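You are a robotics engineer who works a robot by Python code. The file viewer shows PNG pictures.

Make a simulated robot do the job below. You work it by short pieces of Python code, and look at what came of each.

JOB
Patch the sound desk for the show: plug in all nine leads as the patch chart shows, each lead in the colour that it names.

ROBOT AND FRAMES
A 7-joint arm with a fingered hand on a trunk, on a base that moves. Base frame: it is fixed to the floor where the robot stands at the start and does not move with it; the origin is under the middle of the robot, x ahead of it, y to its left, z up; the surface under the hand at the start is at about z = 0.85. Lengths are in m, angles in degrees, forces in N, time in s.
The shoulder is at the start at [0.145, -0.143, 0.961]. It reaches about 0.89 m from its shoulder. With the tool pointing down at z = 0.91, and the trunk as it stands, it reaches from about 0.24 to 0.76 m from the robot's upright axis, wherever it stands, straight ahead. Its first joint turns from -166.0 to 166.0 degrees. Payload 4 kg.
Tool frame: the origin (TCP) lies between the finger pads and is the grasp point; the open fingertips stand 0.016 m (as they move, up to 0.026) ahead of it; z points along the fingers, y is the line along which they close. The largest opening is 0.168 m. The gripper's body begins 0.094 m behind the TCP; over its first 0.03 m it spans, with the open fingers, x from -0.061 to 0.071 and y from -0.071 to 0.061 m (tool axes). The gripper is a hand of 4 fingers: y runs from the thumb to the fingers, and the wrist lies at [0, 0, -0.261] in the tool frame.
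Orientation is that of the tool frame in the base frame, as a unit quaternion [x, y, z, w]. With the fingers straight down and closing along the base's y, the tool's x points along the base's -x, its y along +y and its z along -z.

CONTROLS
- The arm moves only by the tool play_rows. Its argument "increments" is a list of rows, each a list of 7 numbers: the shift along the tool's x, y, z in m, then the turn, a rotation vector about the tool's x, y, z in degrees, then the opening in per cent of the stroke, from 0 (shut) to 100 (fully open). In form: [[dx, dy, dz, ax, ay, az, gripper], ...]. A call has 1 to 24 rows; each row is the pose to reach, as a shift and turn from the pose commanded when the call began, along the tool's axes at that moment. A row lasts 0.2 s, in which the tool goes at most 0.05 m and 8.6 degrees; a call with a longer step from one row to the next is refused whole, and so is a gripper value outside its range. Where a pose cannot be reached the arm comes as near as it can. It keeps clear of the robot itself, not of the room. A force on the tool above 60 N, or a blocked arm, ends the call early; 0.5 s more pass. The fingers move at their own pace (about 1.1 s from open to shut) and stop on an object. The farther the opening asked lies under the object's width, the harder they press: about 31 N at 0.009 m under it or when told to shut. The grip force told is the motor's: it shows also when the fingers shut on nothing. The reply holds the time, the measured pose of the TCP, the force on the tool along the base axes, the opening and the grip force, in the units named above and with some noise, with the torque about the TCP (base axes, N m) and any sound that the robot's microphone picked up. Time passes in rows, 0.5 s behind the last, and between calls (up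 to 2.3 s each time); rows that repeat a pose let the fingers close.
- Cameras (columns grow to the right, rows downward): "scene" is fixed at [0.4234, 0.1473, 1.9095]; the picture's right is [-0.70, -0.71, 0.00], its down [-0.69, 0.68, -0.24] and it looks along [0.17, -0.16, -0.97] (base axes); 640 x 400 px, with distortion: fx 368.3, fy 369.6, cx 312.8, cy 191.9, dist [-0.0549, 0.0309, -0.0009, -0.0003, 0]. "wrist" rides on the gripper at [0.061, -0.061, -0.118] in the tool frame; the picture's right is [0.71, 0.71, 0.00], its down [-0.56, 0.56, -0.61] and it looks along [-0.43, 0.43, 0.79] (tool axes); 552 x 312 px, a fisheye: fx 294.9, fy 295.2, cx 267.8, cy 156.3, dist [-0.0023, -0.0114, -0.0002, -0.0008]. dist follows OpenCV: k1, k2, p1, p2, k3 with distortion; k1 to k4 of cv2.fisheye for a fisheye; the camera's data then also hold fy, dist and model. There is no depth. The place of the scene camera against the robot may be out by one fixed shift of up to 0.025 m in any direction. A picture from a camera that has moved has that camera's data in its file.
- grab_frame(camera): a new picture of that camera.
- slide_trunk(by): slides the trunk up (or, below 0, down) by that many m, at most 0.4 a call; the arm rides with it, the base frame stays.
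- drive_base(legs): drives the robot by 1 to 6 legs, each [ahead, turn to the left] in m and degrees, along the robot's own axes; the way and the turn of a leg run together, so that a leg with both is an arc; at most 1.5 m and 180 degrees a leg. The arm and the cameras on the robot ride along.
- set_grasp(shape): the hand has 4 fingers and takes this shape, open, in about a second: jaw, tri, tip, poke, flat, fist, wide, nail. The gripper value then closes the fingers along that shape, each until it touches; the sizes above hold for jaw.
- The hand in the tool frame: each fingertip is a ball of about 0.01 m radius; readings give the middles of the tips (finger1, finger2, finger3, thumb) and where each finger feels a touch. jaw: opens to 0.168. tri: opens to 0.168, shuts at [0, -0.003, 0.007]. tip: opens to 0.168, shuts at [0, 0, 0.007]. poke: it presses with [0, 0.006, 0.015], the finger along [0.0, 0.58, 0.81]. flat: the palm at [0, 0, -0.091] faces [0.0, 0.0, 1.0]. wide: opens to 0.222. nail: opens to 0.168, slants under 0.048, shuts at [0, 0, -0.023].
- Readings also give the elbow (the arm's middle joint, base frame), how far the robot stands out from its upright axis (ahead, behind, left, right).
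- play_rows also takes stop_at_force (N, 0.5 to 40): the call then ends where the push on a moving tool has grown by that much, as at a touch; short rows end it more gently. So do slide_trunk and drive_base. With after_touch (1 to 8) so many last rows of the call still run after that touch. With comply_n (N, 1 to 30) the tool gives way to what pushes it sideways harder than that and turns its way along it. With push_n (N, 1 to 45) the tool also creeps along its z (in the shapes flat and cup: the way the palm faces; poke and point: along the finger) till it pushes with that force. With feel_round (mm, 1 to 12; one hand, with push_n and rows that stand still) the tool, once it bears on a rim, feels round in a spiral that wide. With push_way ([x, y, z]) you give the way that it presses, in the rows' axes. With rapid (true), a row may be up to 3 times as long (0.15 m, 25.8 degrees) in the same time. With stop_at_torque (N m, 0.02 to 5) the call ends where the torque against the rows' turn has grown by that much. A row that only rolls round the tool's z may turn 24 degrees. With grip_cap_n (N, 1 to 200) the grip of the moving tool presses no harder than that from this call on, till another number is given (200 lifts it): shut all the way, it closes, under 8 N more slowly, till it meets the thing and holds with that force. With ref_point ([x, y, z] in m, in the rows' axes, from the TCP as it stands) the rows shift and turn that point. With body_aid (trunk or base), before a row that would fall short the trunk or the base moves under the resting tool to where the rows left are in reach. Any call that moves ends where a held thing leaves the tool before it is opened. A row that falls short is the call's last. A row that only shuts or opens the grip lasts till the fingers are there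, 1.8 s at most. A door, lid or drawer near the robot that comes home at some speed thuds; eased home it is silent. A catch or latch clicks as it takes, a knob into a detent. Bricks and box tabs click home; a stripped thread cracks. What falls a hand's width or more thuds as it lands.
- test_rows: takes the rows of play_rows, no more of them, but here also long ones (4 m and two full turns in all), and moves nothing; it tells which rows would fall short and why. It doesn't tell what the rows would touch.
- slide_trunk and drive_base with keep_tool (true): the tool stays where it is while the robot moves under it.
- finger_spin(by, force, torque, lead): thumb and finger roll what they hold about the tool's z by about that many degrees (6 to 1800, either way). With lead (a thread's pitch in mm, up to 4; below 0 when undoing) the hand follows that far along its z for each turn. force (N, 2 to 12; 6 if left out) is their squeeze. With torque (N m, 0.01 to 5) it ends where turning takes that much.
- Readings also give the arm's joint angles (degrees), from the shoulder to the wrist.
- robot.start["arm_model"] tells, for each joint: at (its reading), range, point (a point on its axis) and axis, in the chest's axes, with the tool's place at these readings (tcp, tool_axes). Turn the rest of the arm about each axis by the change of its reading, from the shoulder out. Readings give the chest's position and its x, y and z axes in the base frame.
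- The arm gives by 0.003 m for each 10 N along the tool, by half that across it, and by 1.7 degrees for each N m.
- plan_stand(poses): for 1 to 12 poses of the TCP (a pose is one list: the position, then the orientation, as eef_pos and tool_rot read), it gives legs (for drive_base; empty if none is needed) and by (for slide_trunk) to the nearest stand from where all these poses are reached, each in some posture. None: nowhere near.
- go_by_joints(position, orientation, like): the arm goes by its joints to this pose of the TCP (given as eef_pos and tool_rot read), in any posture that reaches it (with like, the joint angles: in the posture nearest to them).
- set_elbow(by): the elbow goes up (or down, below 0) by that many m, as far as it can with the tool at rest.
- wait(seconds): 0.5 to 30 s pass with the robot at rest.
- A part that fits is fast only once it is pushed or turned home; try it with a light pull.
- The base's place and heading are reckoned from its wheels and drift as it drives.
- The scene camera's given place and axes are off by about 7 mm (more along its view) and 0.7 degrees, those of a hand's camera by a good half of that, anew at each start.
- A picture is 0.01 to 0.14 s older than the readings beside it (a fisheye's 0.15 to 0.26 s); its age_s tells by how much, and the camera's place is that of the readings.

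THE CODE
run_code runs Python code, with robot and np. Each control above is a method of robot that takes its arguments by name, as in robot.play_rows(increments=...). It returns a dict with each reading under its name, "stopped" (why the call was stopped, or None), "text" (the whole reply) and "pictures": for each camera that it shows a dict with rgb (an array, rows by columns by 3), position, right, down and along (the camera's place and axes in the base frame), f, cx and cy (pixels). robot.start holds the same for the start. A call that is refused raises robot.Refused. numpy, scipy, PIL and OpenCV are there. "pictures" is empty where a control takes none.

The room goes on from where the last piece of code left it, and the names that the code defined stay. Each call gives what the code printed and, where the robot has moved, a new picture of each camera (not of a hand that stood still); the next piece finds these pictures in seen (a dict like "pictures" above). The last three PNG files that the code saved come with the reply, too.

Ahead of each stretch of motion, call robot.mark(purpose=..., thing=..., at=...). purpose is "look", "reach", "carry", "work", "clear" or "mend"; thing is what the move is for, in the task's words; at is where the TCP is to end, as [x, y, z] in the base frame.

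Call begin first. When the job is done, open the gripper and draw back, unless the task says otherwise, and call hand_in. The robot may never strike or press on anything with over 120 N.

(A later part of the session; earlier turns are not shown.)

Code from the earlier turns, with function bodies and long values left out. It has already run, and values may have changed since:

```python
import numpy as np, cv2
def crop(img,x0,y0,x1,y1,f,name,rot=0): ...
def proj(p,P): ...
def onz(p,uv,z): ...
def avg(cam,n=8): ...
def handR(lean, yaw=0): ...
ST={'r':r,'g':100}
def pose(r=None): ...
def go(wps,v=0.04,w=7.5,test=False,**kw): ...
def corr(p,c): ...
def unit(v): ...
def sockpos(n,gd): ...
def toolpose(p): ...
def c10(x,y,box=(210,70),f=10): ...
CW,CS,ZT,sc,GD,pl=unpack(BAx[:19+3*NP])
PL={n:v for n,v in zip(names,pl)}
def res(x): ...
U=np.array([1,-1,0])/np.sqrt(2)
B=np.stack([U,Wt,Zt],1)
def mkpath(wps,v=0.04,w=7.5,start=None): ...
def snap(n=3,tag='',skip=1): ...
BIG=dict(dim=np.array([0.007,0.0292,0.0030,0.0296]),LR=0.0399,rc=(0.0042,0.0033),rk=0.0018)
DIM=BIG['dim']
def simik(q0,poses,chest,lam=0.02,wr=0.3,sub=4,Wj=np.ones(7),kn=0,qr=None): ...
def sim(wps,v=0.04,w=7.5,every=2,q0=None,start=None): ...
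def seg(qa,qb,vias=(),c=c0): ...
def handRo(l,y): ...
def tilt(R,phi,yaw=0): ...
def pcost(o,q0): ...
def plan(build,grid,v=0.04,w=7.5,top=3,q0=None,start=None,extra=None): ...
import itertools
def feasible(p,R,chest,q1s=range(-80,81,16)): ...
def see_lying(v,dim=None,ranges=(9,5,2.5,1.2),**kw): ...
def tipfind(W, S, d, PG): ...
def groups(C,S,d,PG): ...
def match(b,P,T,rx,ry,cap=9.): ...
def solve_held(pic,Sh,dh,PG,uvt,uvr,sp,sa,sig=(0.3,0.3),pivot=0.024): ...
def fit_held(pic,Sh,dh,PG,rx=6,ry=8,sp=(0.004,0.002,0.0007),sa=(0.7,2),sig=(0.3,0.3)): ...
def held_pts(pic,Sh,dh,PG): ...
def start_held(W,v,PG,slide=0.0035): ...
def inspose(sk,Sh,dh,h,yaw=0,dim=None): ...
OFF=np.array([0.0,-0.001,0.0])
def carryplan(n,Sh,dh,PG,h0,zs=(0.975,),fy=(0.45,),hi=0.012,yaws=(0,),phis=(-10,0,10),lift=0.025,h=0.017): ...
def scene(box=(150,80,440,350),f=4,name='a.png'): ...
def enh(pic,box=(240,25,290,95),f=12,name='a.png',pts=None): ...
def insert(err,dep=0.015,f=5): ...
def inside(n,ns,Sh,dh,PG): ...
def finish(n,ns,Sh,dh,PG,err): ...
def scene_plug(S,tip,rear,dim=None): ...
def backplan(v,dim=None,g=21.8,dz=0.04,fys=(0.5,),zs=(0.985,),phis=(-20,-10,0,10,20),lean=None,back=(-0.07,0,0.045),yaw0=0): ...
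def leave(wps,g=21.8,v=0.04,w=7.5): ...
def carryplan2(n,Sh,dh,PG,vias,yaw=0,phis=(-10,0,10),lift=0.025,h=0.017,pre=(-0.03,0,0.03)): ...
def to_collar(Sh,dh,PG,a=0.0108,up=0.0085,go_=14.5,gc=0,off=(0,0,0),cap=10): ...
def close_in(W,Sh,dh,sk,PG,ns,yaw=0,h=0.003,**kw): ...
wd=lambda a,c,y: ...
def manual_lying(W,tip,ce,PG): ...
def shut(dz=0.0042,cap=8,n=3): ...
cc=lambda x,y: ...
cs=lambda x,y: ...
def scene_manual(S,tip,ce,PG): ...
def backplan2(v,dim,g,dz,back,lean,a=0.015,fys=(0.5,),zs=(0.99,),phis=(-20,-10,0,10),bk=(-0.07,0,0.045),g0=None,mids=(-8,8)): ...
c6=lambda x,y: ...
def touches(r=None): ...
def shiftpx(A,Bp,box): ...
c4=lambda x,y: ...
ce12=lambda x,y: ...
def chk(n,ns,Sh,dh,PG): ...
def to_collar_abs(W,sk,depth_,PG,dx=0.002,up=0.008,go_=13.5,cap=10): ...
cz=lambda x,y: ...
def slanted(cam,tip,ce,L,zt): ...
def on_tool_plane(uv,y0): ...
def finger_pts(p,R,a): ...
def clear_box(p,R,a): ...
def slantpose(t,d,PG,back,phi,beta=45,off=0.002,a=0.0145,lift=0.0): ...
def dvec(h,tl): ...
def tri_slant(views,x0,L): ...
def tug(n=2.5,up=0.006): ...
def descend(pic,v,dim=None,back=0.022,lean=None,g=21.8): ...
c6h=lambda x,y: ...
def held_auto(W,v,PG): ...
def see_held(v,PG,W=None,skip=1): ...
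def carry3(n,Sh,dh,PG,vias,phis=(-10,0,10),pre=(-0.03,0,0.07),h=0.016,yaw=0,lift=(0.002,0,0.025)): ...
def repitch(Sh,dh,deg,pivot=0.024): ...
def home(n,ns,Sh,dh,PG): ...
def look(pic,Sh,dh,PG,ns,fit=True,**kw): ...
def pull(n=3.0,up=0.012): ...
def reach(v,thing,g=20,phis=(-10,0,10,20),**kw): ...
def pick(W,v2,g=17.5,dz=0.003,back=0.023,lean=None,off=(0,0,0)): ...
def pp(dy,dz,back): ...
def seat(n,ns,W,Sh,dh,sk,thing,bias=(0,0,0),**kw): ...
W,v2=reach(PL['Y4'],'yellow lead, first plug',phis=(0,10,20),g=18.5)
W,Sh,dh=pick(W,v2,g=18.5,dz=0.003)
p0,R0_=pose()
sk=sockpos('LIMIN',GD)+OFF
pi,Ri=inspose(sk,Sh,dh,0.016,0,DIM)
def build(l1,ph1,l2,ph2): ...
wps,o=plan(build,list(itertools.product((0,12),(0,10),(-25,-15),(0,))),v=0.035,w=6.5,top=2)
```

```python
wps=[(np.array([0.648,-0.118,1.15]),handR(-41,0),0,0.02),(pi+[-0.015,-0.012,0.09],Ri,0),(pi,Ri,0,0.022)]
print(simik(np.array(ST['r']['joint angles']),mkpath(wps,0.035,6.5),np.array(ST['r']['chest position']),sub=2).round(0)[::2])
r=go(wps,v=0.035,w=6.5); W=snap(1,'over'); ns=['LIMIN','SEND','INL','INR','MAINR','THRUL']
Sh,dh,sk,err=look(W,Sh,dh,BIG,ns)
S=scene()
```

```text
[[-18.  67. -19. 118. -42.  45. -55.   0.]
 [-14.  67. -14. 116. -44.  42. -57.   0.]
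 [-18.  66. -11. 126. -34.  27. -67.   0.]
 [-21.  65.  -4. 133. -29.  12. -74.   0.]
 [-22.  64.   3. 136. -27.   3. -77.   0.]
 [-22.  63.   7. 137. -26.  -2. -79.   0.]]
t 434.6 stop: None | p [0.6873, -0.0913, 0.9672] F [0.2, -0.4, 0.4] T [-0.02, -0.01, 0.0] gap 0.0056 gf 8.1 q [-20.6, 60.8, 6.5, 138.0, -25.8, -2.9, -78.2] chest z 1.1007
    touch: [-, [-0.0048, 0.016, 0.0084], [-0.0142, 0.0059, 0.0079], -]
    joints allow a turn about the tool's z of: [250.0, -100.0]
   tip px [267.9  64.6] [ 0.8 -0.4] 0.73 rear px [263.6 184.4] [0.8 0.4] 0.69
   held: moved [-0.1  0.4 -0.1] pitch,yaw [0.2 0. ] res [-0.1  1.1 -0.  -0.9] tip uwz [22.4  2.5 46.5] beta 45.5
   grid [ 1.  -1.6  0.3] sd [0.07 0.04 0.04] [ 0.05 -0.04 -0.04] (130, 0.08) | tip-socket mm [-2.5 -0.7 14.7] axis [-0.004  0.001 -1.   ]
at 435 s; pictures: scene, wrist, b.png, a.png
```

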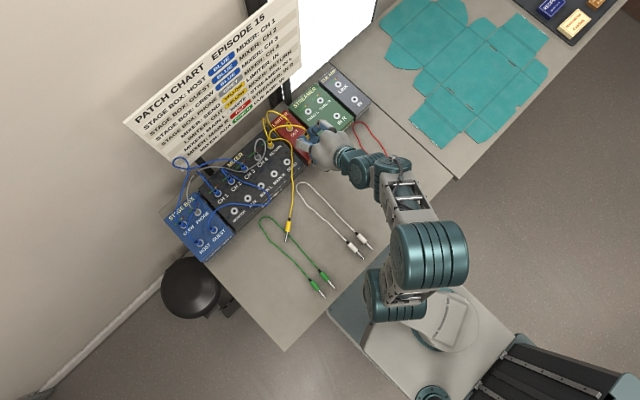

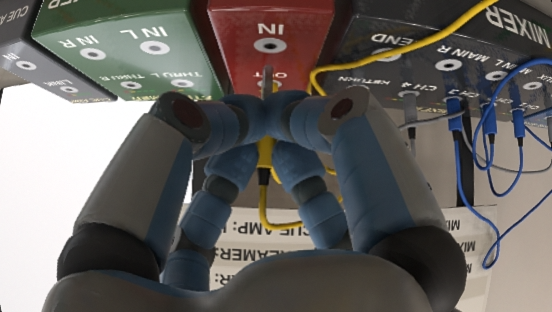

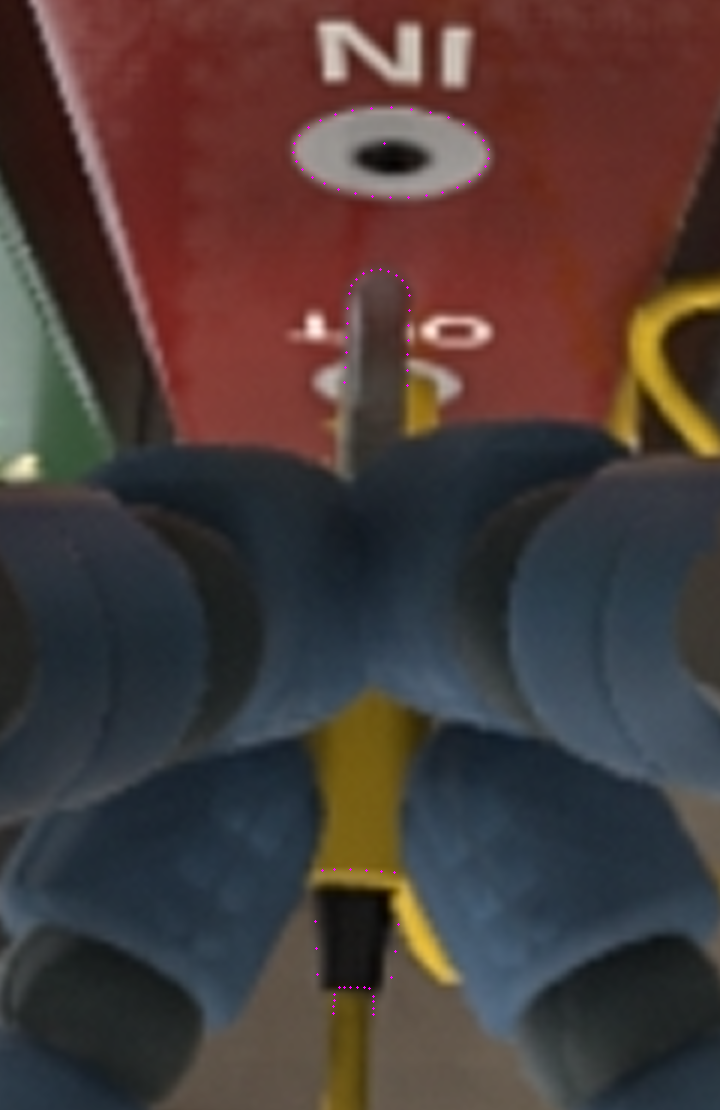

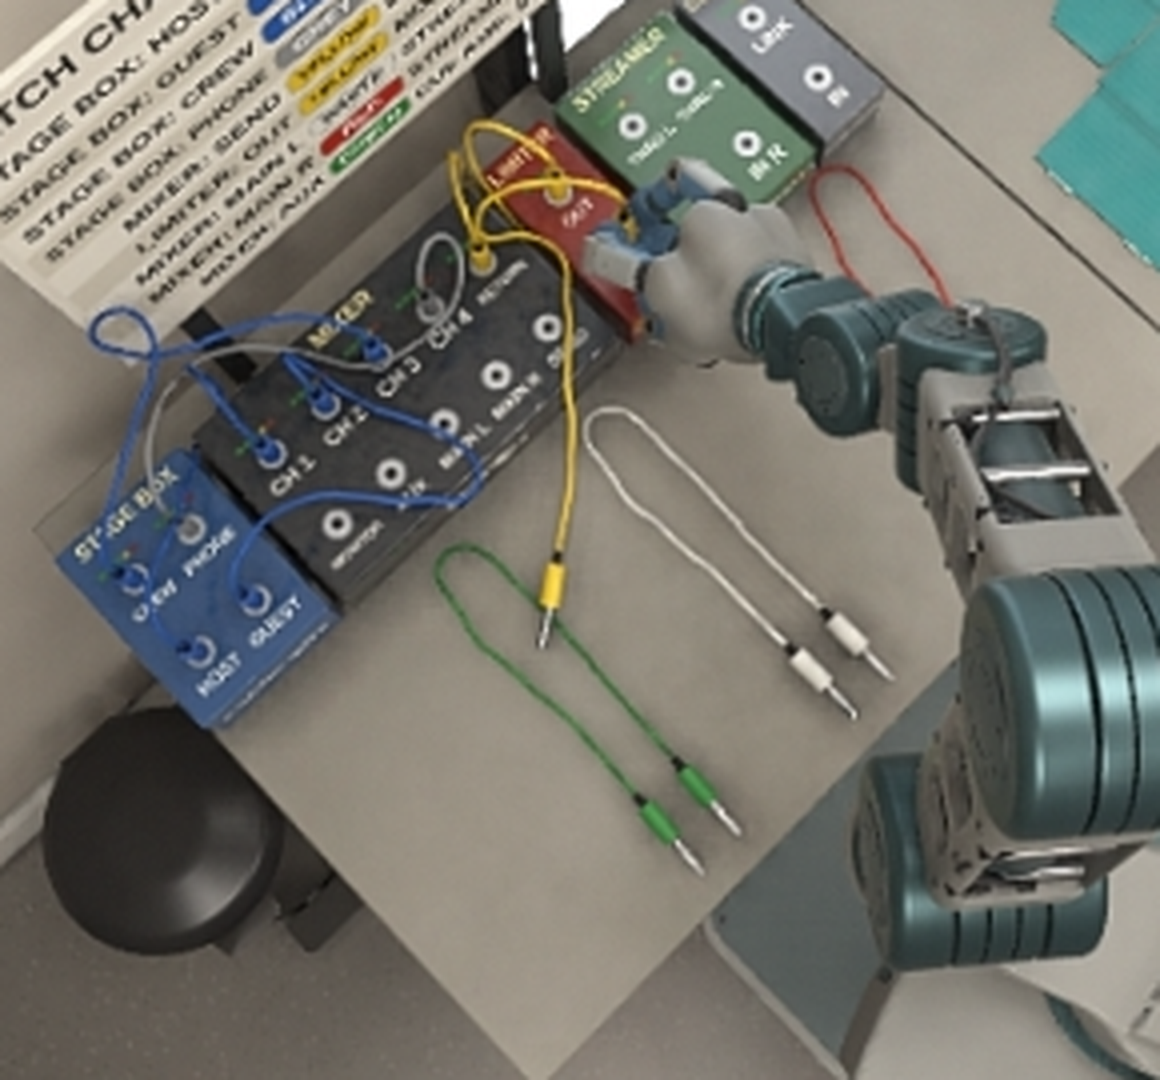

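```python
W,Sh,dh,sk,err,ok=seat('LIMIN',['INL','INR','MAINR','SEND'],W,Sh,dh,sk,'yellow lead, first plug into limiter IN',sa=(0.1,2)); print(ok)
S=avg('scene',2); crop(S['rgb'],255,195,325,265,12,'c.png')
```

```text
t 435.5 stop: None | p [0.69, -0.0904, 0.9562] F [0.0, -0.2, -0.7] T [-0.01, -0.01, -0.02] gap 0.0056 gf 8.4 q [-20.6, 60.3, 8.9, 138.2, -25.6, -5.3, -78.9] chest z 1.1007
    touch: [-, [-0.0055, 0.0169, 0.008], [-0.0138, 0.0051, 0.0082], -]
    joints allow a turn about the tool's z of: [250.0, -90.0]
   tip px [267.8  65.1] [0.  0.2] 0.76 rear px [262.6 184.3] [-1.   0.2] 0.65
   held: moved [-0.1 -0.4  0. ] pitch,yaw [-0.   0.4] res [ 0.  -0.   0.1 -0. ] tip uwz [22.3  2.5 46.4] beta 45.5
   grid [ 0.6 -1.4 -1.2] sd [0.08 0.05 0.04] [-0.07 -0.    0.07] (106, 0.08) | tip-socket mm [-0.5  0.1  4.5] axis [-0.005  0.007 -1.   ]
t 437.2 stop: stopped in row 5: the force on the tool changed by as much as was asked; the commanded pose now lies on the row's line, as far along as the tool got | p [0.6913, -0.0897, 0.94] F [-0.8, 0.2, -0.1] T [0.01, 0.01, -0.01] gap 0.0056 gf 8.4 q [-20.2, 60.0, 12.0, 139.0, -26.0, -9.1, -80.7] chest z 1.1007
    touch: [-, [-0.0062, 0.0163, 0.0079], [-0.0141, 0.0059, 0.0071], -]
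    joints allow a turn about the tool's z of: [250.0, -100.0]
    stopped in row 5: the force on the tool changed by as much as was asked; the commanded pose now lies on the row's line, as far along as the tool got
   tip-socket [  0.1  -0.2 -11.4] (74, 0.07) collar shift px [0.  0.4] 0.67
   to collar [ 4.8 -0.  16. ]
t 440.2 stop: None | p [0.6963, -0.0902, 0.9576] F [-0.5, 0.2, 2.3] T [-0.04, 0.03, -0.02] gap 0.005 gf 6.9 q [-20.5, 59.4, 9.4, 137.2, -25.1, -5.5, -78.1] chest z 1.1007
    touch: [[0.0063, 0.0007, 0.0114], [-0.0032, 0.0089, 0.0079], [-0.0081, 0.0029, 0.0092], [-0.0003, -0.004, 0.0105]]
    joints allow a turn about the tool's z of: [250.0, -100.0]
   tips uwz [[8.0, 7.8, 5.9], [-11.5, 10.8, 8.4], [-9.9, -9.8, 7.1], [7.3, -6.9, 6.0]]
t 442.6 stop: None | p [0.6952, -0.091, 0.9377] F [-3.6, 0.6, 21.8] T [0.02, -0.18, 0.01] gap 0.0053 gf 4.5 q [-19.9, 59.2, 14.0, 138.6, -26.1, -11.7, -81.2] chest z 1.1006
    mean force: [-1.57, 0.45, 11.74]
    touch: [[0.0051, -0.0002, 0.009], [-0.0011, 0.0103, 0.0098], [-0.0081, 0.0001, 0.0113], [-0.0002, -0.0028, 0.0088]]
    joints allow a turn about the tool's z of: [250.0, -100.0]
    heard: snap
   tips uwz [[6.5, 6.8, 5.5], [-11.2, 11.3, 7.0], [-9.9, -9.8, 7.1], [5.4, -5.9, 5.3]]
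t 444.6 stop: None | p [0.695, -0.0909, 0.9407] F [-2.2, -1.0, -2.7] T [-0.01, 0.14, 0.0] gap 0.0046 gf 8.9 q [-19.7, 58.7, 12.5, 138.0, -25.5, -8.5, -80.1] chest z 1.1003
    mean force: [-0.98, -0.39, -1.05]
    touch: [[0.005, 0.0001, 0.0099], [-0.004, 0.0103, 0.0081], [-0.0081, 0.0037, 0.0081], [0.0002, -0.0024, 0.0091]]
    joints allow a turn about the tool's z of: [250.0, -100.0]
   balls rel socket mm [[-13.1, 6.4, 25.8], [0.2, 10.4, 38.5], [-0.4, -9.8, 38.3], [-12.6, -6.4, 28.4]] (75, 0.09)
True
at 445 s; pictures: scene, wrist, a.png, b.png, c.png
```

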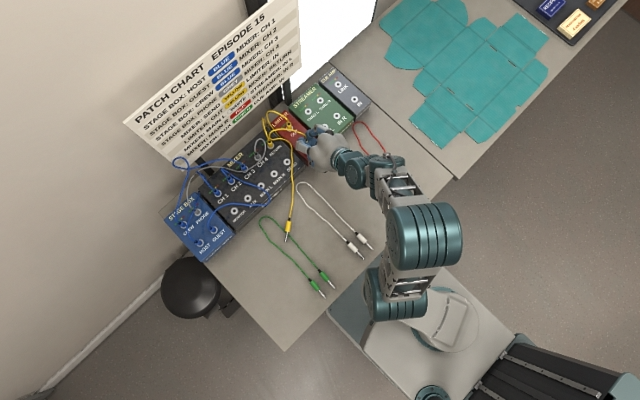

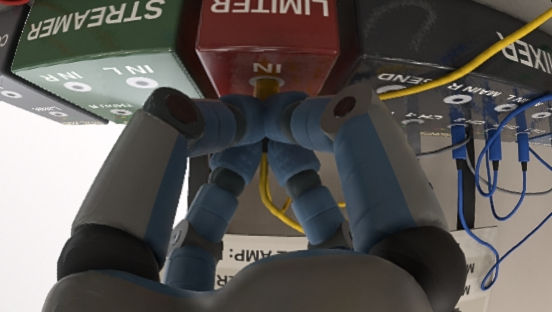

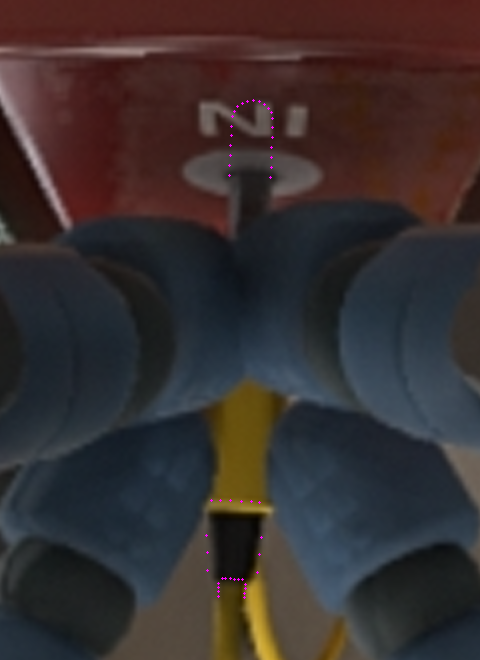

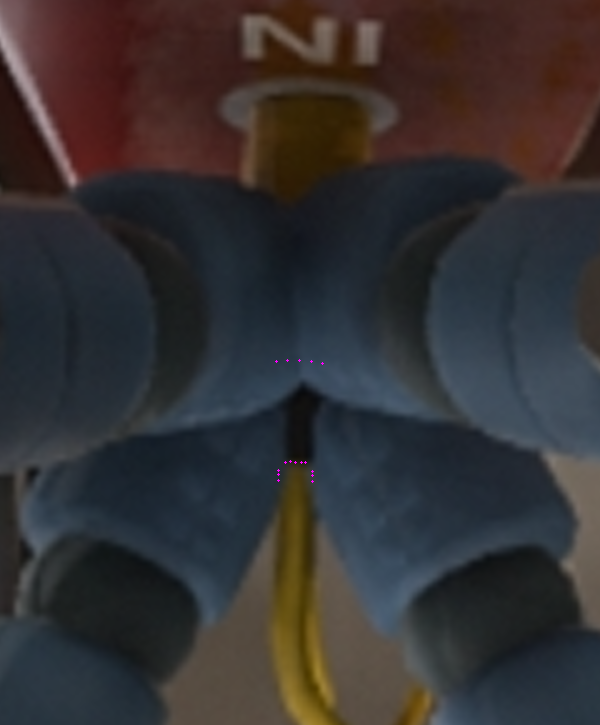

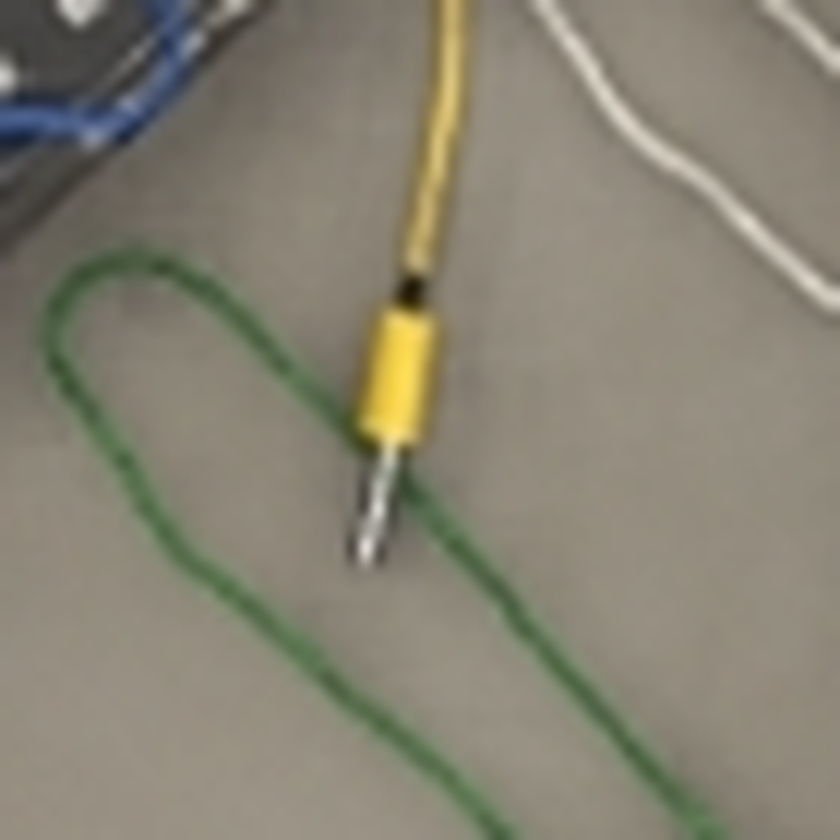

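```python
S=scene()
```

```text
at 445 s; pictures: a.png
```

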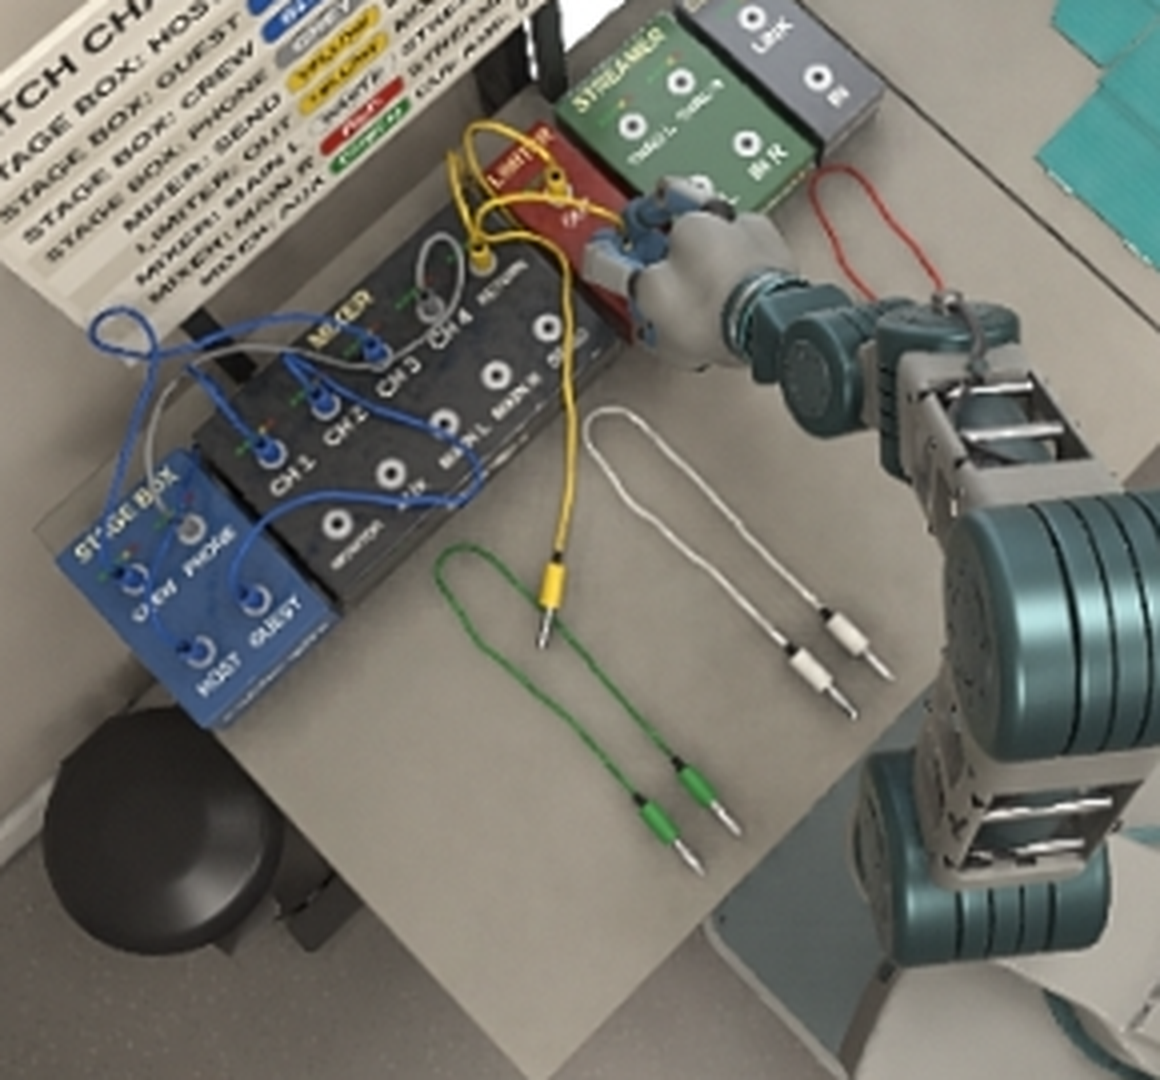

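```python
v=scene_manual(S,c10(363,568,(255,195),12),c10(416,272,(255,195),12),BIG)
print(BIG)
```

```text
   scene manual [  0.5695   0.1199 -53.8089] len 0.071
{'dim': array([0.007 , 0.0292, 0.003 , 0.0296]), 'LR': 0.0399, 'rc': (0.0042, 0.0033), 'rk': 0.0018}
at 445 s; pictures: none, as the robot has not moved
```

```python
v_=scene_manual(S,c4(543,646),c4(557,552),BIG)
v=(v+v_)/2
wps,o=backplan2(v,DIM,19,0.04,0.022,45,g0=19,zs=(0.985,1.0),phis=(-20,-10,0,10,20),mids=(8,-8))
print(o.round(0))
print([np.round(w[0],3) for w in wps])
```

```text
scene manual [  0.5695   0.1193 -52.125 ] len 0.0674
   cost 386 (0.985, 0.5, 20, 8) rows 18 end [-11.  31.  46.  94. -68.  66.  46.   0.] max|q5| 68.0 min q4 94.0 max q6 66.0 err 0.0
   cost 388 (1.0, 0.5, 20, 8) rows 18 end [-11.  31.  46.  94. -68.  66.  46.   0.] max|q5| 68.0 min q4 94.0 max q6 67.0 err 0.0
   cost 390 (0.985, 0.5, 20, -8) rows 18 end [-12.  32.  46.  93. -69.  66.  46.   0.] max|q5| 69.0 min q4 93.0 max q6 66.0 err 0.0
[[-20.  59.  11. 139. -26.  -8. -80.   0.]
 [-19.  61.   5. 141. -27.  -2. -80.   0.]
 [-17.  65.  -5. 145. -29.   9. -80.   0.]
 [-16.  66.  -8. 143. -30.  16. -77.   0.]
 [-16.  64.  -6. 139. -30.  24. -70.   0.]
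 [-16.  62.  -5. 135. -30.  32. -63.   0.]
 [-17.  60.  -2. 130. -30.  38. -55.   0.]
 [-17.  58.   0. 126. -31.  44. -47.   0.]
 [-18.  55.   4. 122. -33.  50. -38.   0.]
 [-18.  53.   7. 118. -36.  55. -29.   0.]
 [-17.  50.  11. 114. -40.  60. -19.   0.]
 [-17.  48.  15. 110. -45.  63.  -8.   0.]
 [-16.  46.  19. 108. -49.  65.   2.   0.]
 [-15.  43.  24. 105. -54.  66.  12.   0.]
 [-14.  40.  30. 102. -58.  66.  22.   0.]
 [-13.  37.  36.  99. -62.  66.  31.   0.]
 [-12.  33.  43.  96. -66.  66.  41.   0.]
 [-11.  31.  46.  94. -68.  66.  46.   0.]]
[array([ 0.69 , -0.091,  0.944]), array([ 0.625, -0.091,  0.986]), array([0.6  , 0.008, 0.985]), array([0.579, 0.107, 0.915])]
at 445 s; pictures: none, as the robot has not moved
```

```python
W,v2=reach(v,'yellow lead, second plug',g=19,phis=(20,),zs=(1.0,))
```

```text
cost 388 (1.0, 0.5, 20, 8) rows 18 end [-11.  31.  46.  94. -68.  66.  46.   0.] max|q5| 68.0 min q4 94.0 max q6 67.0 err 0.0
t 449.4 stop: None | p [0.5819, 0.1082, 0.9148] F [0.6, 0.1, -0.1] T [0.0, 0.02, -0.01] gap 0.0308 gf 0.1 q [-11.5, 31.6, 46.3, 92.3, -69.1, 66.0, 47.1] chest z 1.1006
    joints allow a turn about the tool's z of: [120.0, -230.0]
   plug [  0.5702   0.1219 -55.0268] was [  0.5695   0.1196 -52.9669] (33, 0.12)
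at 449 s; pictures: scene, wrist, b.png
```

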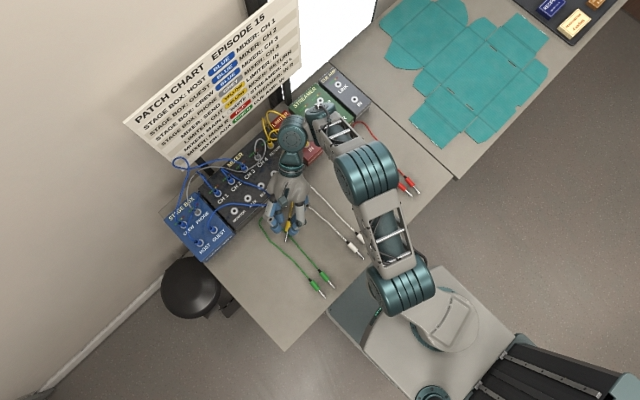

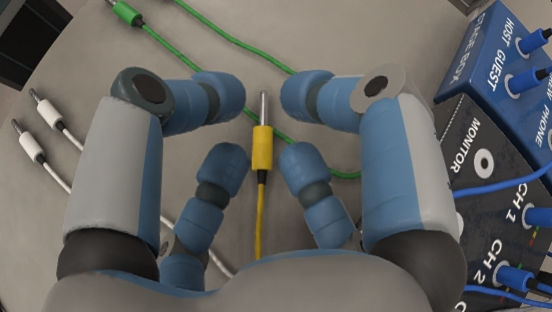

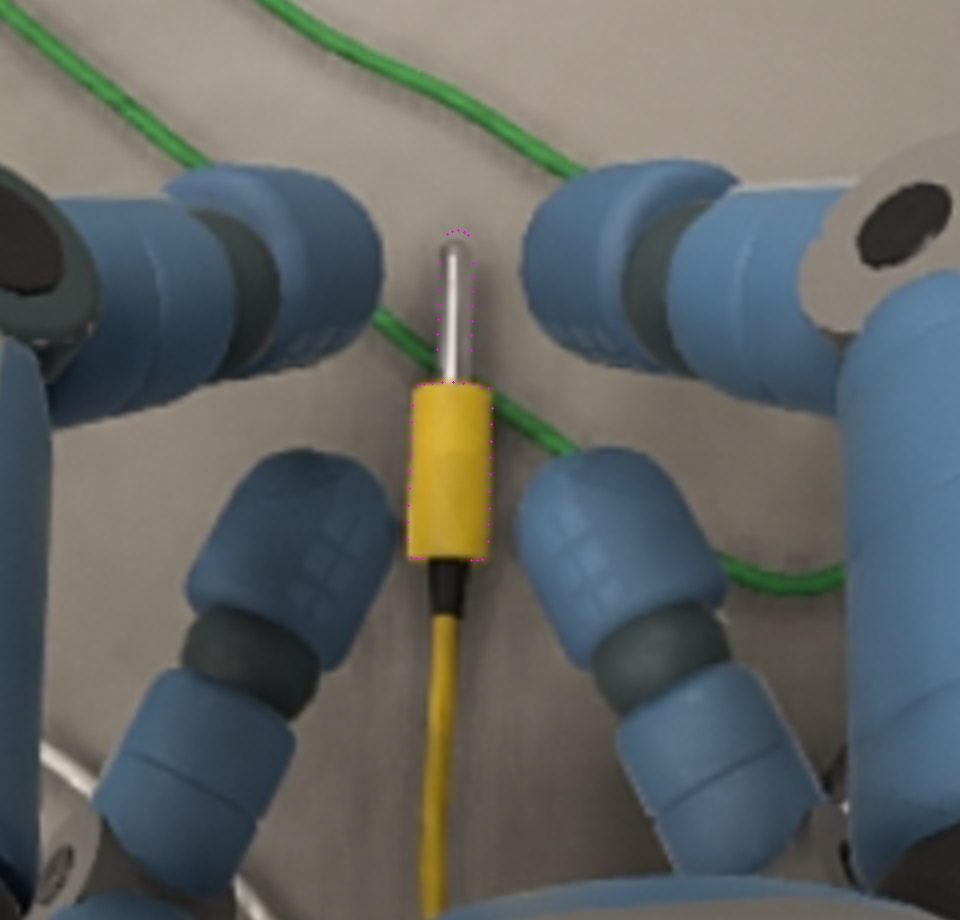

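```python
W,Sh,dh=pick(W,v2,g=18,dz=0.003)
```

```text
t 452.2 stop: stopped in row 11: the force on the tool changed by as much as was asked; the commanded pose now lies on the row's line, as far along as the tool got | p [0.5788, 0.1096, 0.879] F [-0.5, -0.9, 1.2] T [0.0, -0.01, -0.02] gap 0.0308 gf 0.1 q [-13.9, 35.0, 49.2, 95.6, -59.1, 62.5, 36.3] chest z 1.1006
    touch: [-, -, [-0.0248, 0.006, 0.0179], -]
    joints allow a turn about the tool's z of: [130.0, -230.0]
    stopped in row 11: the force on the tool changed by as much as was asked; the commanded pose now lies on the row's line, as far along as the tool got
   tips uwz [[17.5, 18.0, 7.0], [-17.6, 17.7, 6.6], [-16.6, -16.5, 7.0], [17.7, -17.1, 7.1]] ball h [36.9 12.3 12.7 36.9] a_eff 17.1 
   touch offsets [(2, [0.3, 5.2, -11.3], 'theta', 65)]
t 453.4 stop: None | p [0.5788, 0.1095, 0.8756] F [0.8, 0.9, 4.0] T [0.0, 0.02, -0.01] gap 0.0088 gf 0.0 q [-13.9, 35.0, 49.5, 95.5, -58.8, 62.4, 35.8] chest z 1.1006
    mean force: [-0.01, 0.41, 3.89]
    touch: [-, [-0.0065, 0.0191, 0.0138], [-0.0184, 0.0055, 0.013], -]
    joints allow a turn about the tool's z of: [130.0, -230.0]
t 454.6 stop: None | p [0.5778, 0.1081, 0.8759] F [0.3, -0.6, -0.1] T [0.03, 0.0, 0.02] gap 0.0084 gf 7.9 q [-13.9, 35.1, 49.5, 95.6, -58.6, 62.3, 35.6] chest z 1.1006
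    mean force: [0.12, -0.07, 0.64]
    touch: [-, [-0.005, 0.0148, 0.0055], [-0.0146, 0.0047, 0.0044], -]
   tips uwz [[6.8, 6.4, 6.8], [-14.4, 14.0, 4.6], [-13.4, -12.9, 6.4], [6.4, -6.3, 5.8]]
   tips uwz [[6.8, 6.4, 6.8], [-14.4, 14.0, 4.6], [-13.4, -12.9, 6.4], [6.4, -6.3, 5.8]] ball h [26.4 12.9 12.3 26.8] a_eff 13.5 
   touch offsets [(1, [-6.3, -3.3, -0.3], 'theta', 3), (2, [5.7, 2.1, 1.3], 'theta', -12)]
   slide 0.0
   tip px [264.4  73.8] [1.6 4. ] 0.78 rear px [262.9 189.5] [-0.2  0.4] 0.8
   held: moved [-0.5  0.1  2. ] pitch,yaw [-2.1  0.9] res [-0.  -1.9  0.   1.6] tip uwz [16.5  0.4 47.9] beta 42.7
at 455 s; pictures: scene, wrist, a.png
```

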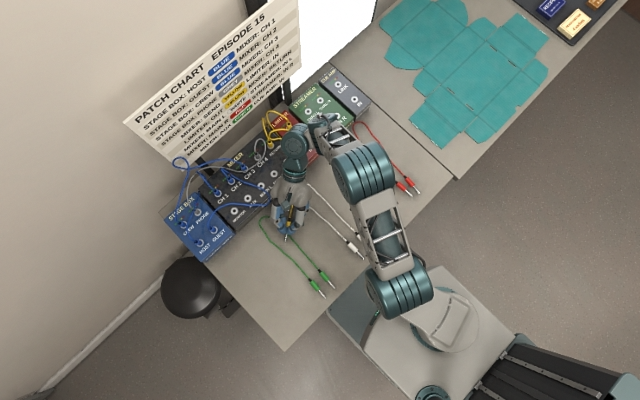

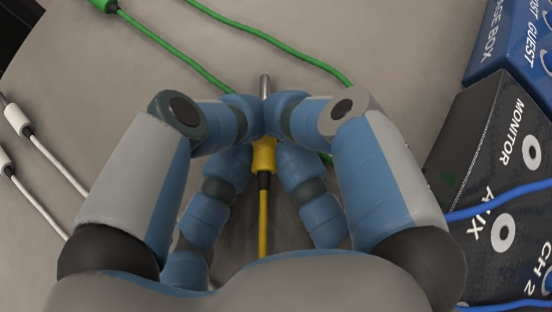

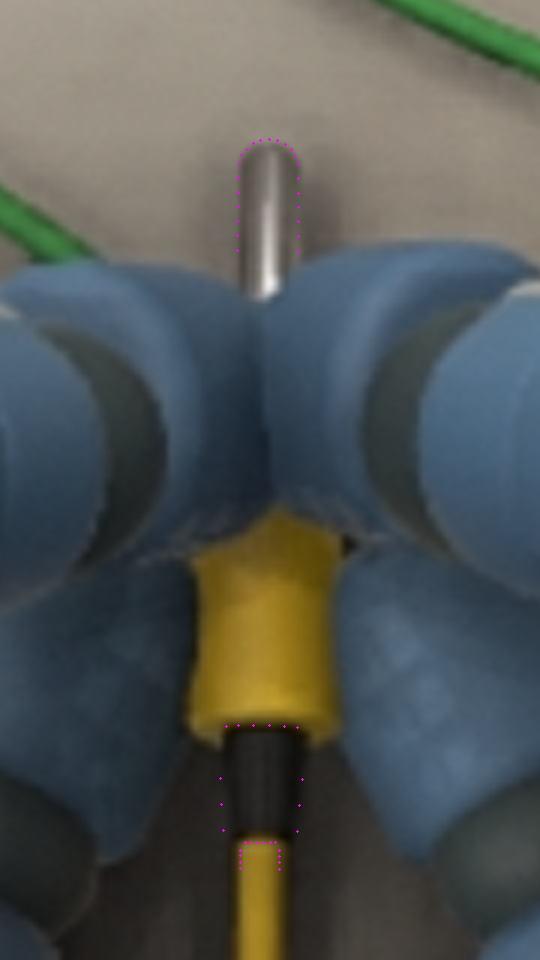

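```python
p_,R_=toolpose(W); b=corr(W,CW)
mid=np.array([-0.0098,0.00975,0.005]); 
tipuv=c6h(269,143); reauv=c6h(262,838)
print('mid uwz',B.T@mid*1000,'world',p_+R_@mid-[0,0,ZT])
for zt in (0.002,0.003,0.005,0.007):
    t=onz(b,tipuv,ZT+zt); tt=R_.T@(t-p_); d=unit(tt-mid); 
    print(zt,'len mid-tip',np.linalg.norm(tt-mid).round(4),'beta',np.degrees(np.arctan2(d@U,d[2])).round(1),'rear px',proj(b,p_+R_@(tt-d*0.0695)).round(1),reauv.round(1), 'tip uwz',(B.T@tt*1000).round(1))
```

```text
mid uwz [-13.8239  -0.0354   5.    ] world [0.5826 0.1029 0.0122]
0.002 len mid-tip 0.0533 beta 33.7 rear px [263.5 186.5] [263.2 189.2] tip uwz [15.8  0.4 49.3]
0.003 len mid-tip 0.0527 beta 34.7 rear px [263.5 187.7] [263.2 189.2] tip uwz [16.2  0.4 48.3]
0.005 len mid-tip 0.0515 beta 36.7 rear px [263.5 190.1] [263.2 189.2] tip uwz [17.   0.5 46.3]
0.007 len mid-tip 0.0504 beta 38.9 rear px [263.5 192.3] [263.2 189.2] tip uwz [17.8  0.5 44.3]
at 455 s; pictures: none, as the robot has not moved
```

```python
t=onz(b,tipuv,ZT+0.004); tt=R_.T@(t-p_); dh=unit(tt-mid); Sh=tt-dh*BIG['dim'][3]
print(np.degrees(np.arctan2(dh@U,dh[2])))
wps=carry3('SEND',Sh,dh,BIG,[((0.595,0.075,0.99),14,-38),((0.64,0.01,1.06),-20,-10)],phis=(-10,0,10,20),pre=(-0.02,0,0.05))
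r=ST['r']; ps=mkpath(wps,0.035,6.5); o=simik(np.array(r['joint angles']),ps,np.array(r['chest position']),sub=2); print(o.round(0))
print(np.array([p+R@(Sh+dh*0.0296) for p,R,g in ps]).round(3))
```

```text
35.71685047983851
   cost 251 (20, 10.0) rows 22 end [-28.  50.   4. 133. -13.  10. -62.   0.] max|q5| 62.0 min q4 95.0 max q6 64.0 err 0.0
[[-14.  35.  49.  96. -60.  63.  37.   0.]
 [-13.  34.  47.  95. -62.  64.  40.   0.]
 [-14.  35.  44.  97. -62.  64.  38.   0.]
 [-17.  39.  37. 102. -57.  62.  30.   0.]
 [-19.  42.  31. 106. -53.  61.  23.   0.]
 [-20.  44.  24. 109. -50.  60.  17.   0.]
 [-21.  46.  19. 112. -48.  59.  11.   0.]
 [-22.  48.  13. 114. -45.  58.   5.   0.]
 [-23.  50.   9. 116. -43.  57.  -1.   0.]
 [-23.  50.   5. 117. -41.  57.  -6.   0.]
 [-24.  51.   1. 117. -38.  57. -12.   0.]
 [-24.  51.  -2. 116. -35.  56. -18.   0.]
 [-24.  51.  -4. 116. -32.  55. -24.   0.]
 [-25.  51.  -6. 117. -27.  53. -31.   0.]
 [-26.  51.  -8. 118. -22.  50. -38.   0.]
 [-26.  52.  -9. 122. -21.  43. -45.   0.]
 [-26.  53. -10. 128. -20.  33. -51.   0.]
 [-27.  54. -10. 133. -19.  23. -57.   0.]
 [-27.  55.  -8. 138. -18.  13. -63.   0.]
 [-27.  53.  -4. 136. -16.  12. -62.   0.]
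 [-28.  51.   1. 134. -14.  10. -62.   0.]
 [-28.  50.   4. 133. -13.  10. -62.   0.]]
[[ 0.552  0.145  0.86 ]
 [ 0.553  0.145  0.872]
 [ 0.555  0.145  0.883]
 [ 0.559  0.141  0.894]
 [ 0.562  0.136  0.906]
 [ 0.567  0.128  0.919]
 [ 0.572  0.12   0.931]
 [ 0.578  0.11   0.943]
 [ 0.584  0.101  0.954]
 [ 0.591  0.089  0.966]
 [ 0.6    0.075  0.978]
 [ 0.61   0.061  0.991]
 [ 0.621  0.046  1.001]
 [ 0.632  0.031  1.008]
 [ 0.642  0.019  1.011]
 [ 0.654  0.008  1.007]
 [ 0.667 -0.002  0.996]
 [ 0.679 -0.01   0.983]
 [ 0.691 -0.015  0.97 ]
 [ 0.697 -0.015  0.952]
 [ 0.703 -0.015  0.93 ]
 [ 0.706 -0.015  0.92 ]]
at 455 s; pictures: none, as the robot has not moved
```

```python
robot.mark(purpose='carry',thing='yellow lead, second plug to MIXER SEND',at=[float(x) for x in wps[-1][0]])
r=go(wps,v=0.035,w=6.5); touches()
W=snap(1,'over')
Sh,dh,sk,err=look(W,Sh,dh,BIG,['SEND','MAINR'],sa=(1.5,2),ry=4)
```

```text
t 459.3 stop: None | p [0.6925, -0.0156, 0.9665] F [0.4, -0.7, -0.3] T [-0.02, 0.03, -0.02] gap 0.0084 gf 7.9 q [-26.9, 48.7, 3.7, 132.7, -12.1, 9.7, -61.0] chest z 1.1003
    touch: [-, [-0.0041, 0.0146, 0.0047], [-0.0139, 0.0059, 0.0054], -]
    joints allow a turn about the tool's z of: [230.0, -120.0]
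   tips uwz [[6.8, 6.4, 6.8], [-14.4, 14.0, 4.6], [-13.4, -13.2, 5.1], [6.4, -6.3, 5.8]] ball h [107.4 121.4 120.7 108.5] a_eff 13.6 
   touch offsets [(1, [-1.0, -6.6, -0.7], 'theta', 6), (2, [0.7, 7.6, 0.1], 'theta', 0)]
   tip px [265.   73.8] [0.6 0.4] 0.66 rear px [263.1 191.1] [-0.4  2.2] 0.57
   held: moved [-1.1 -0.1 -0. ] pitch,yaw [1.3 0.5] res [-0.   0.2  0.  -0.4] tip uwz [16.9  0.8 45.7] beta 37.0
   grid [ 1.4 -1.9 -2.7] sd [0.29 0.05 0.22] [-0.05  0.   -0.2 ] (52, 0.06) | tip-socket mm [-3.2 -0.4 18.2] axis [-0.028  0.01  -1.   ]
at 459 s; pictures: scene, wrist, b.png
```

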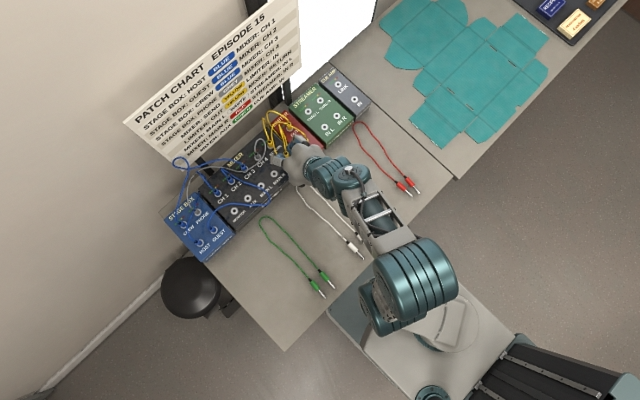

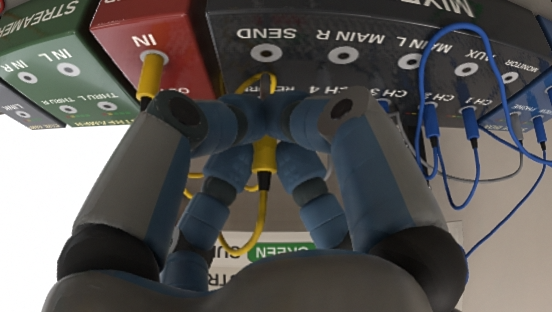

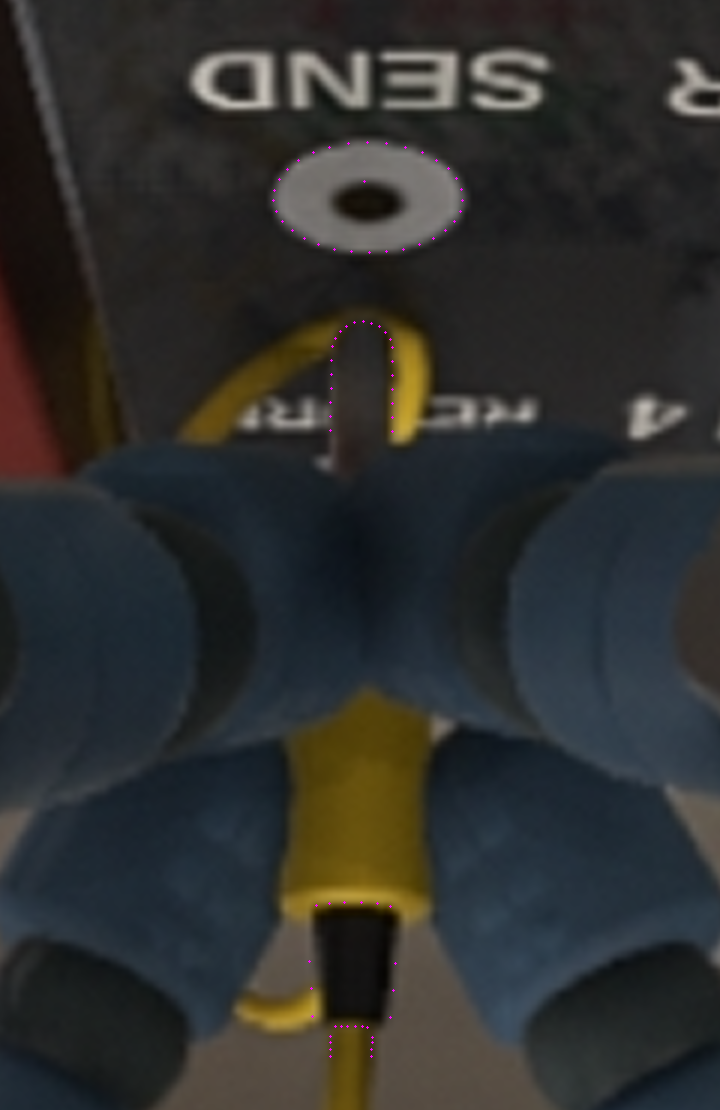

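```python
W,Sh,dh,sk,err,ok=seat('SEND',['MAINR'],W,Sh,dh,sk,'yellow plug into MIXER SEND',sa=(0.3,2)); print(ok)
```

```text
t 460.4 stop: None | p [0.6942, -0.0157, 0.9522] F [0.1, -0.4, -0.4] T [0.01, 0.03, -0.02] gap 0.0084 gf 8.0 q [-27.1, 48.9, 6.1, 134.9, -12.1, 3.3, -62.3] chest z 1.1003
    touch: [-, [-0.0043, 0.0141, 0.0048], [-0.013, 0.0049, 0.0054], -]
    joints allow a turn about the tool's z of: [230.0, -120.0]
   tip px [264.8  72.9] [-0.2 -1. ] 0.57 rear px [262.3 188.6] [-0.8 -2.4] 0.56
   held: moved [ 1.1 -0.4  0.1] pitch,yaw [-0.3  0.2] res [ 0. -1.  0.  1.] tip uwz [17.3  0.7 46.8] beta 36.7
   grid [ 1.2 -0.8  0.8] sd [0.34 0.04 0.21] [-0.05 -0.   -0.01] (44, 0.07) | tip-socket mm [ 0.9 -0.7  0.4] axis [ 0.013  0.004 -1.   ]
t 461.8 stop: None | p [0.6932, -0.0145, 0.9375] F [-0.4, 0.7, 2.8] T [0.0, -0.03, 0.01] gap 0.0083 gf 8.2 q [-27.0, 48.7, 8.4, 136.0, -12.0, -0.3, -62.9] chest z 1.1003
    touch: [-, [-0.0051, 0.0153, 0.0051], [-0.0141, 0.0053, 0.0061], -]
    joints allow a turn about the tool's z of: [230.0, -120.0]
numpy/_core/fromnumeric.py:3860: RuntimeWarning: Mean of empty slice.
  return _methods._mean(a, axis=axis, dtype=dtype,
numpy/_core/_methods.py:144: RuntimeWarning: invalid value encountered in scalar divide
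  ret = ret.dtype.type(ret / rcount)
   tip-socket [  1.5  -0.7 -14. ] (0, nan) collar shift px [1.8 2.8] 0.69
NOT IN
False
at 462 s; pictures: scene, wrist, b.png, c.png, a.png
```

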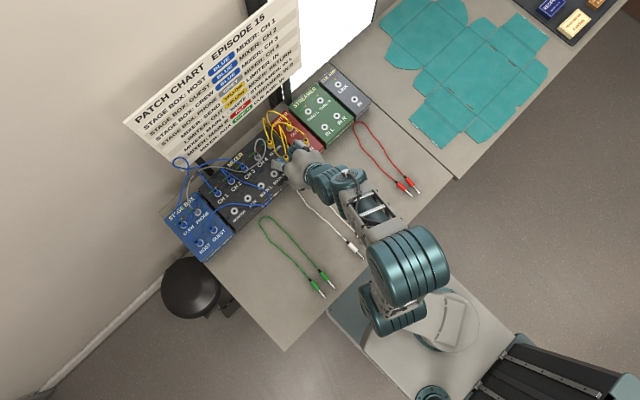

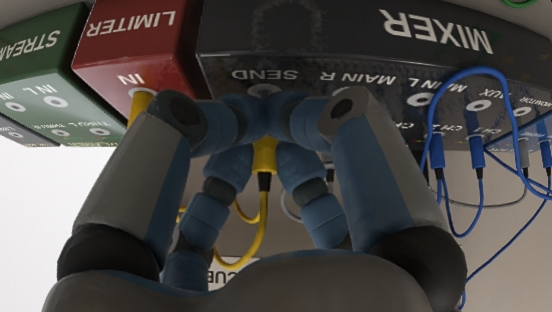

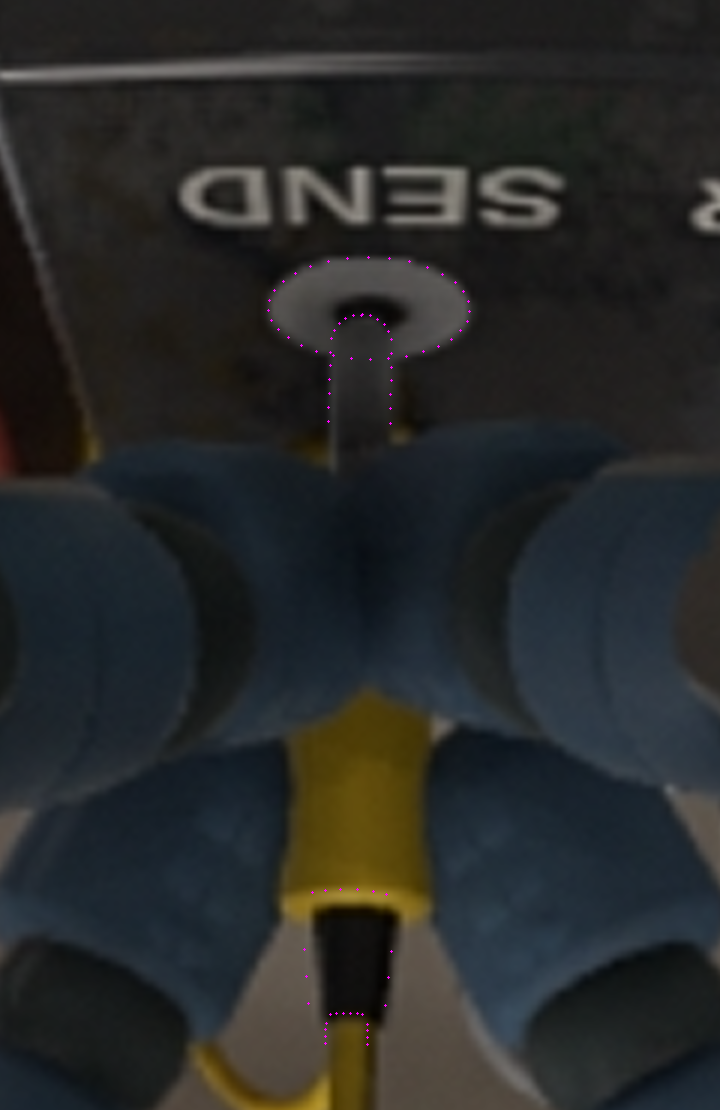

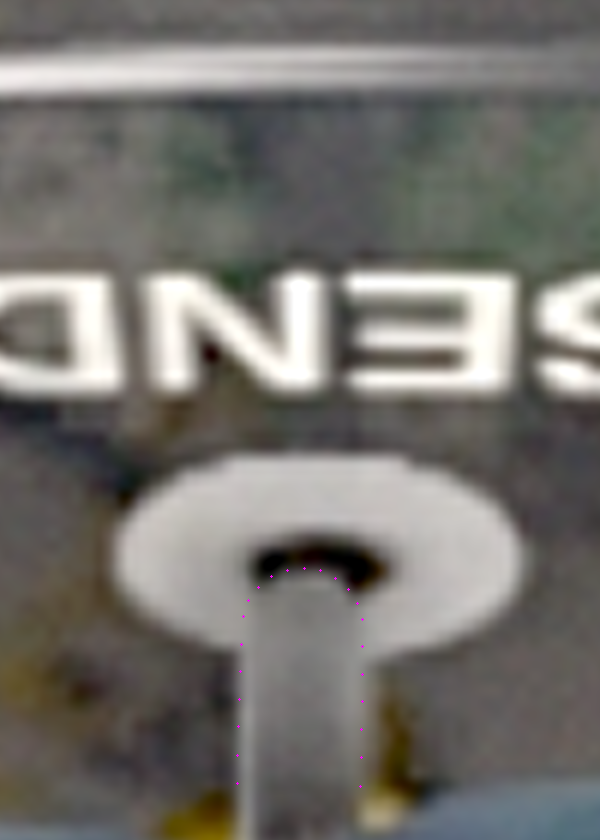

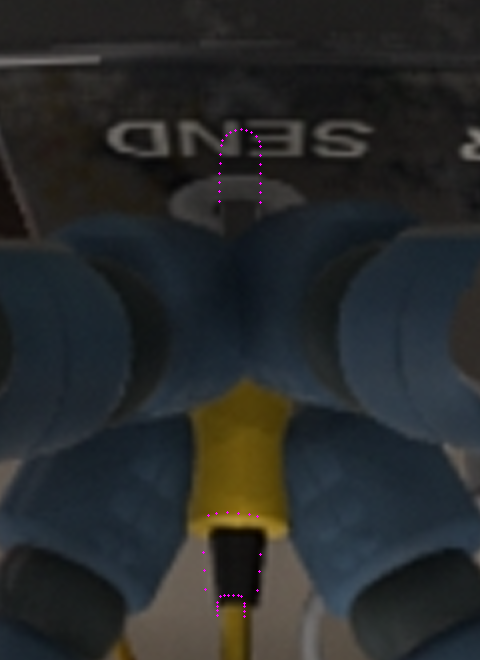

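```python
Sh,dh=solve_held(W,Sh,dh,BIG,np.array([264.9,73.4]),np.array([263.4,190.6]),(0.002,0.001,0.0002),(0.5,2))
ok=home('SEND',['MAINR','AUX'],Sh,dh,BIG); print(ok)
```

```text
held: moved [-0.8  0.5 -0. ] pitch,yaw [ 0.3 -0.4] res [-0.   0.4 -0.1 -0.3] tip uwz [17.1  0.7 46. ] beta 37.0
   to collar [ 1.   0.2 20.4]
t 464.7 stop: None | p [0.6938, -0.0136, 0.9574] F [0.1, -0.1, 0.1] T [0.0, 0.02, 0.02] gap 0.0002 gf 4.2 q [-27.0, 48.5, 5.0, 134.8, -11.9, 4.4, -61.8] chest z 1.1003
    touch: [-, [-0.0059, 0.011, 0.0078], [-0.0111, 0.006, 0.0081], -]
    joints allow a turn about the tool's z of: [230.0, -120.0]
   tips uwz [[8.8, 9.3, 8.7], [-12.1, 12.2, 7.5], [-11.8, -11.7, 5.8], [6.4, -6.1, 8.3]]
t 467.0 stop: None | p [0.6926, -0.0148, 0.9382] F [-2.0, -0.6, 20.8] T [0.0, -0.23, -0.06] gap 0.0001 gf 5.1 q [-26.6, 48.4, 8.6, 136.9, -12.2, -2.3, -63.3] chest z 1.1012
    mean force: [-1.85, -0.18, 11.57]
    touch: [-, [-0.001, 0.0115, 0.0106], [-0.0101, 0.001, 0.0094], -]
    joints allow a turn about the tool's z of: [240.0, -120.0]
    heard: snap
   tips uwz [[8.6, 9.8, 8.0], [-10.5, 10.7, 5.2], [-10.3, -10.7, 5.0], [4.9, -5.1, 8.5]]
t 468.8 stop: None | p [0.6921, -0.0141, 0.941] F [-0.8, -0.9, -0.2] T [-0.02, 0.03, -0.04] gap 0.0001 gf 5.2 q [-26.7, 48.0, 7.3, 136.2, -11.7, 0.8, -62.4] chest z 1.1009
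    mean force: [-1.36, -0.63, 0.02]
    touch: [-, [-0.005, 0.01, 0.0075], [-0.0101, 0.0049, 0.0077], -]
    joints allow a turn about the tool's z of: [230.0, -120.0]
   balls rel socket mm [[-17.2, 10.7, 25.6], [-5.3, 10.7, 37.9], [-4.4, -9.1, 39.5], [-14.1, -4.2, 27.6]] (20, 0.07)
True
at 469 s; pictures: scene, wrist, b.png
```

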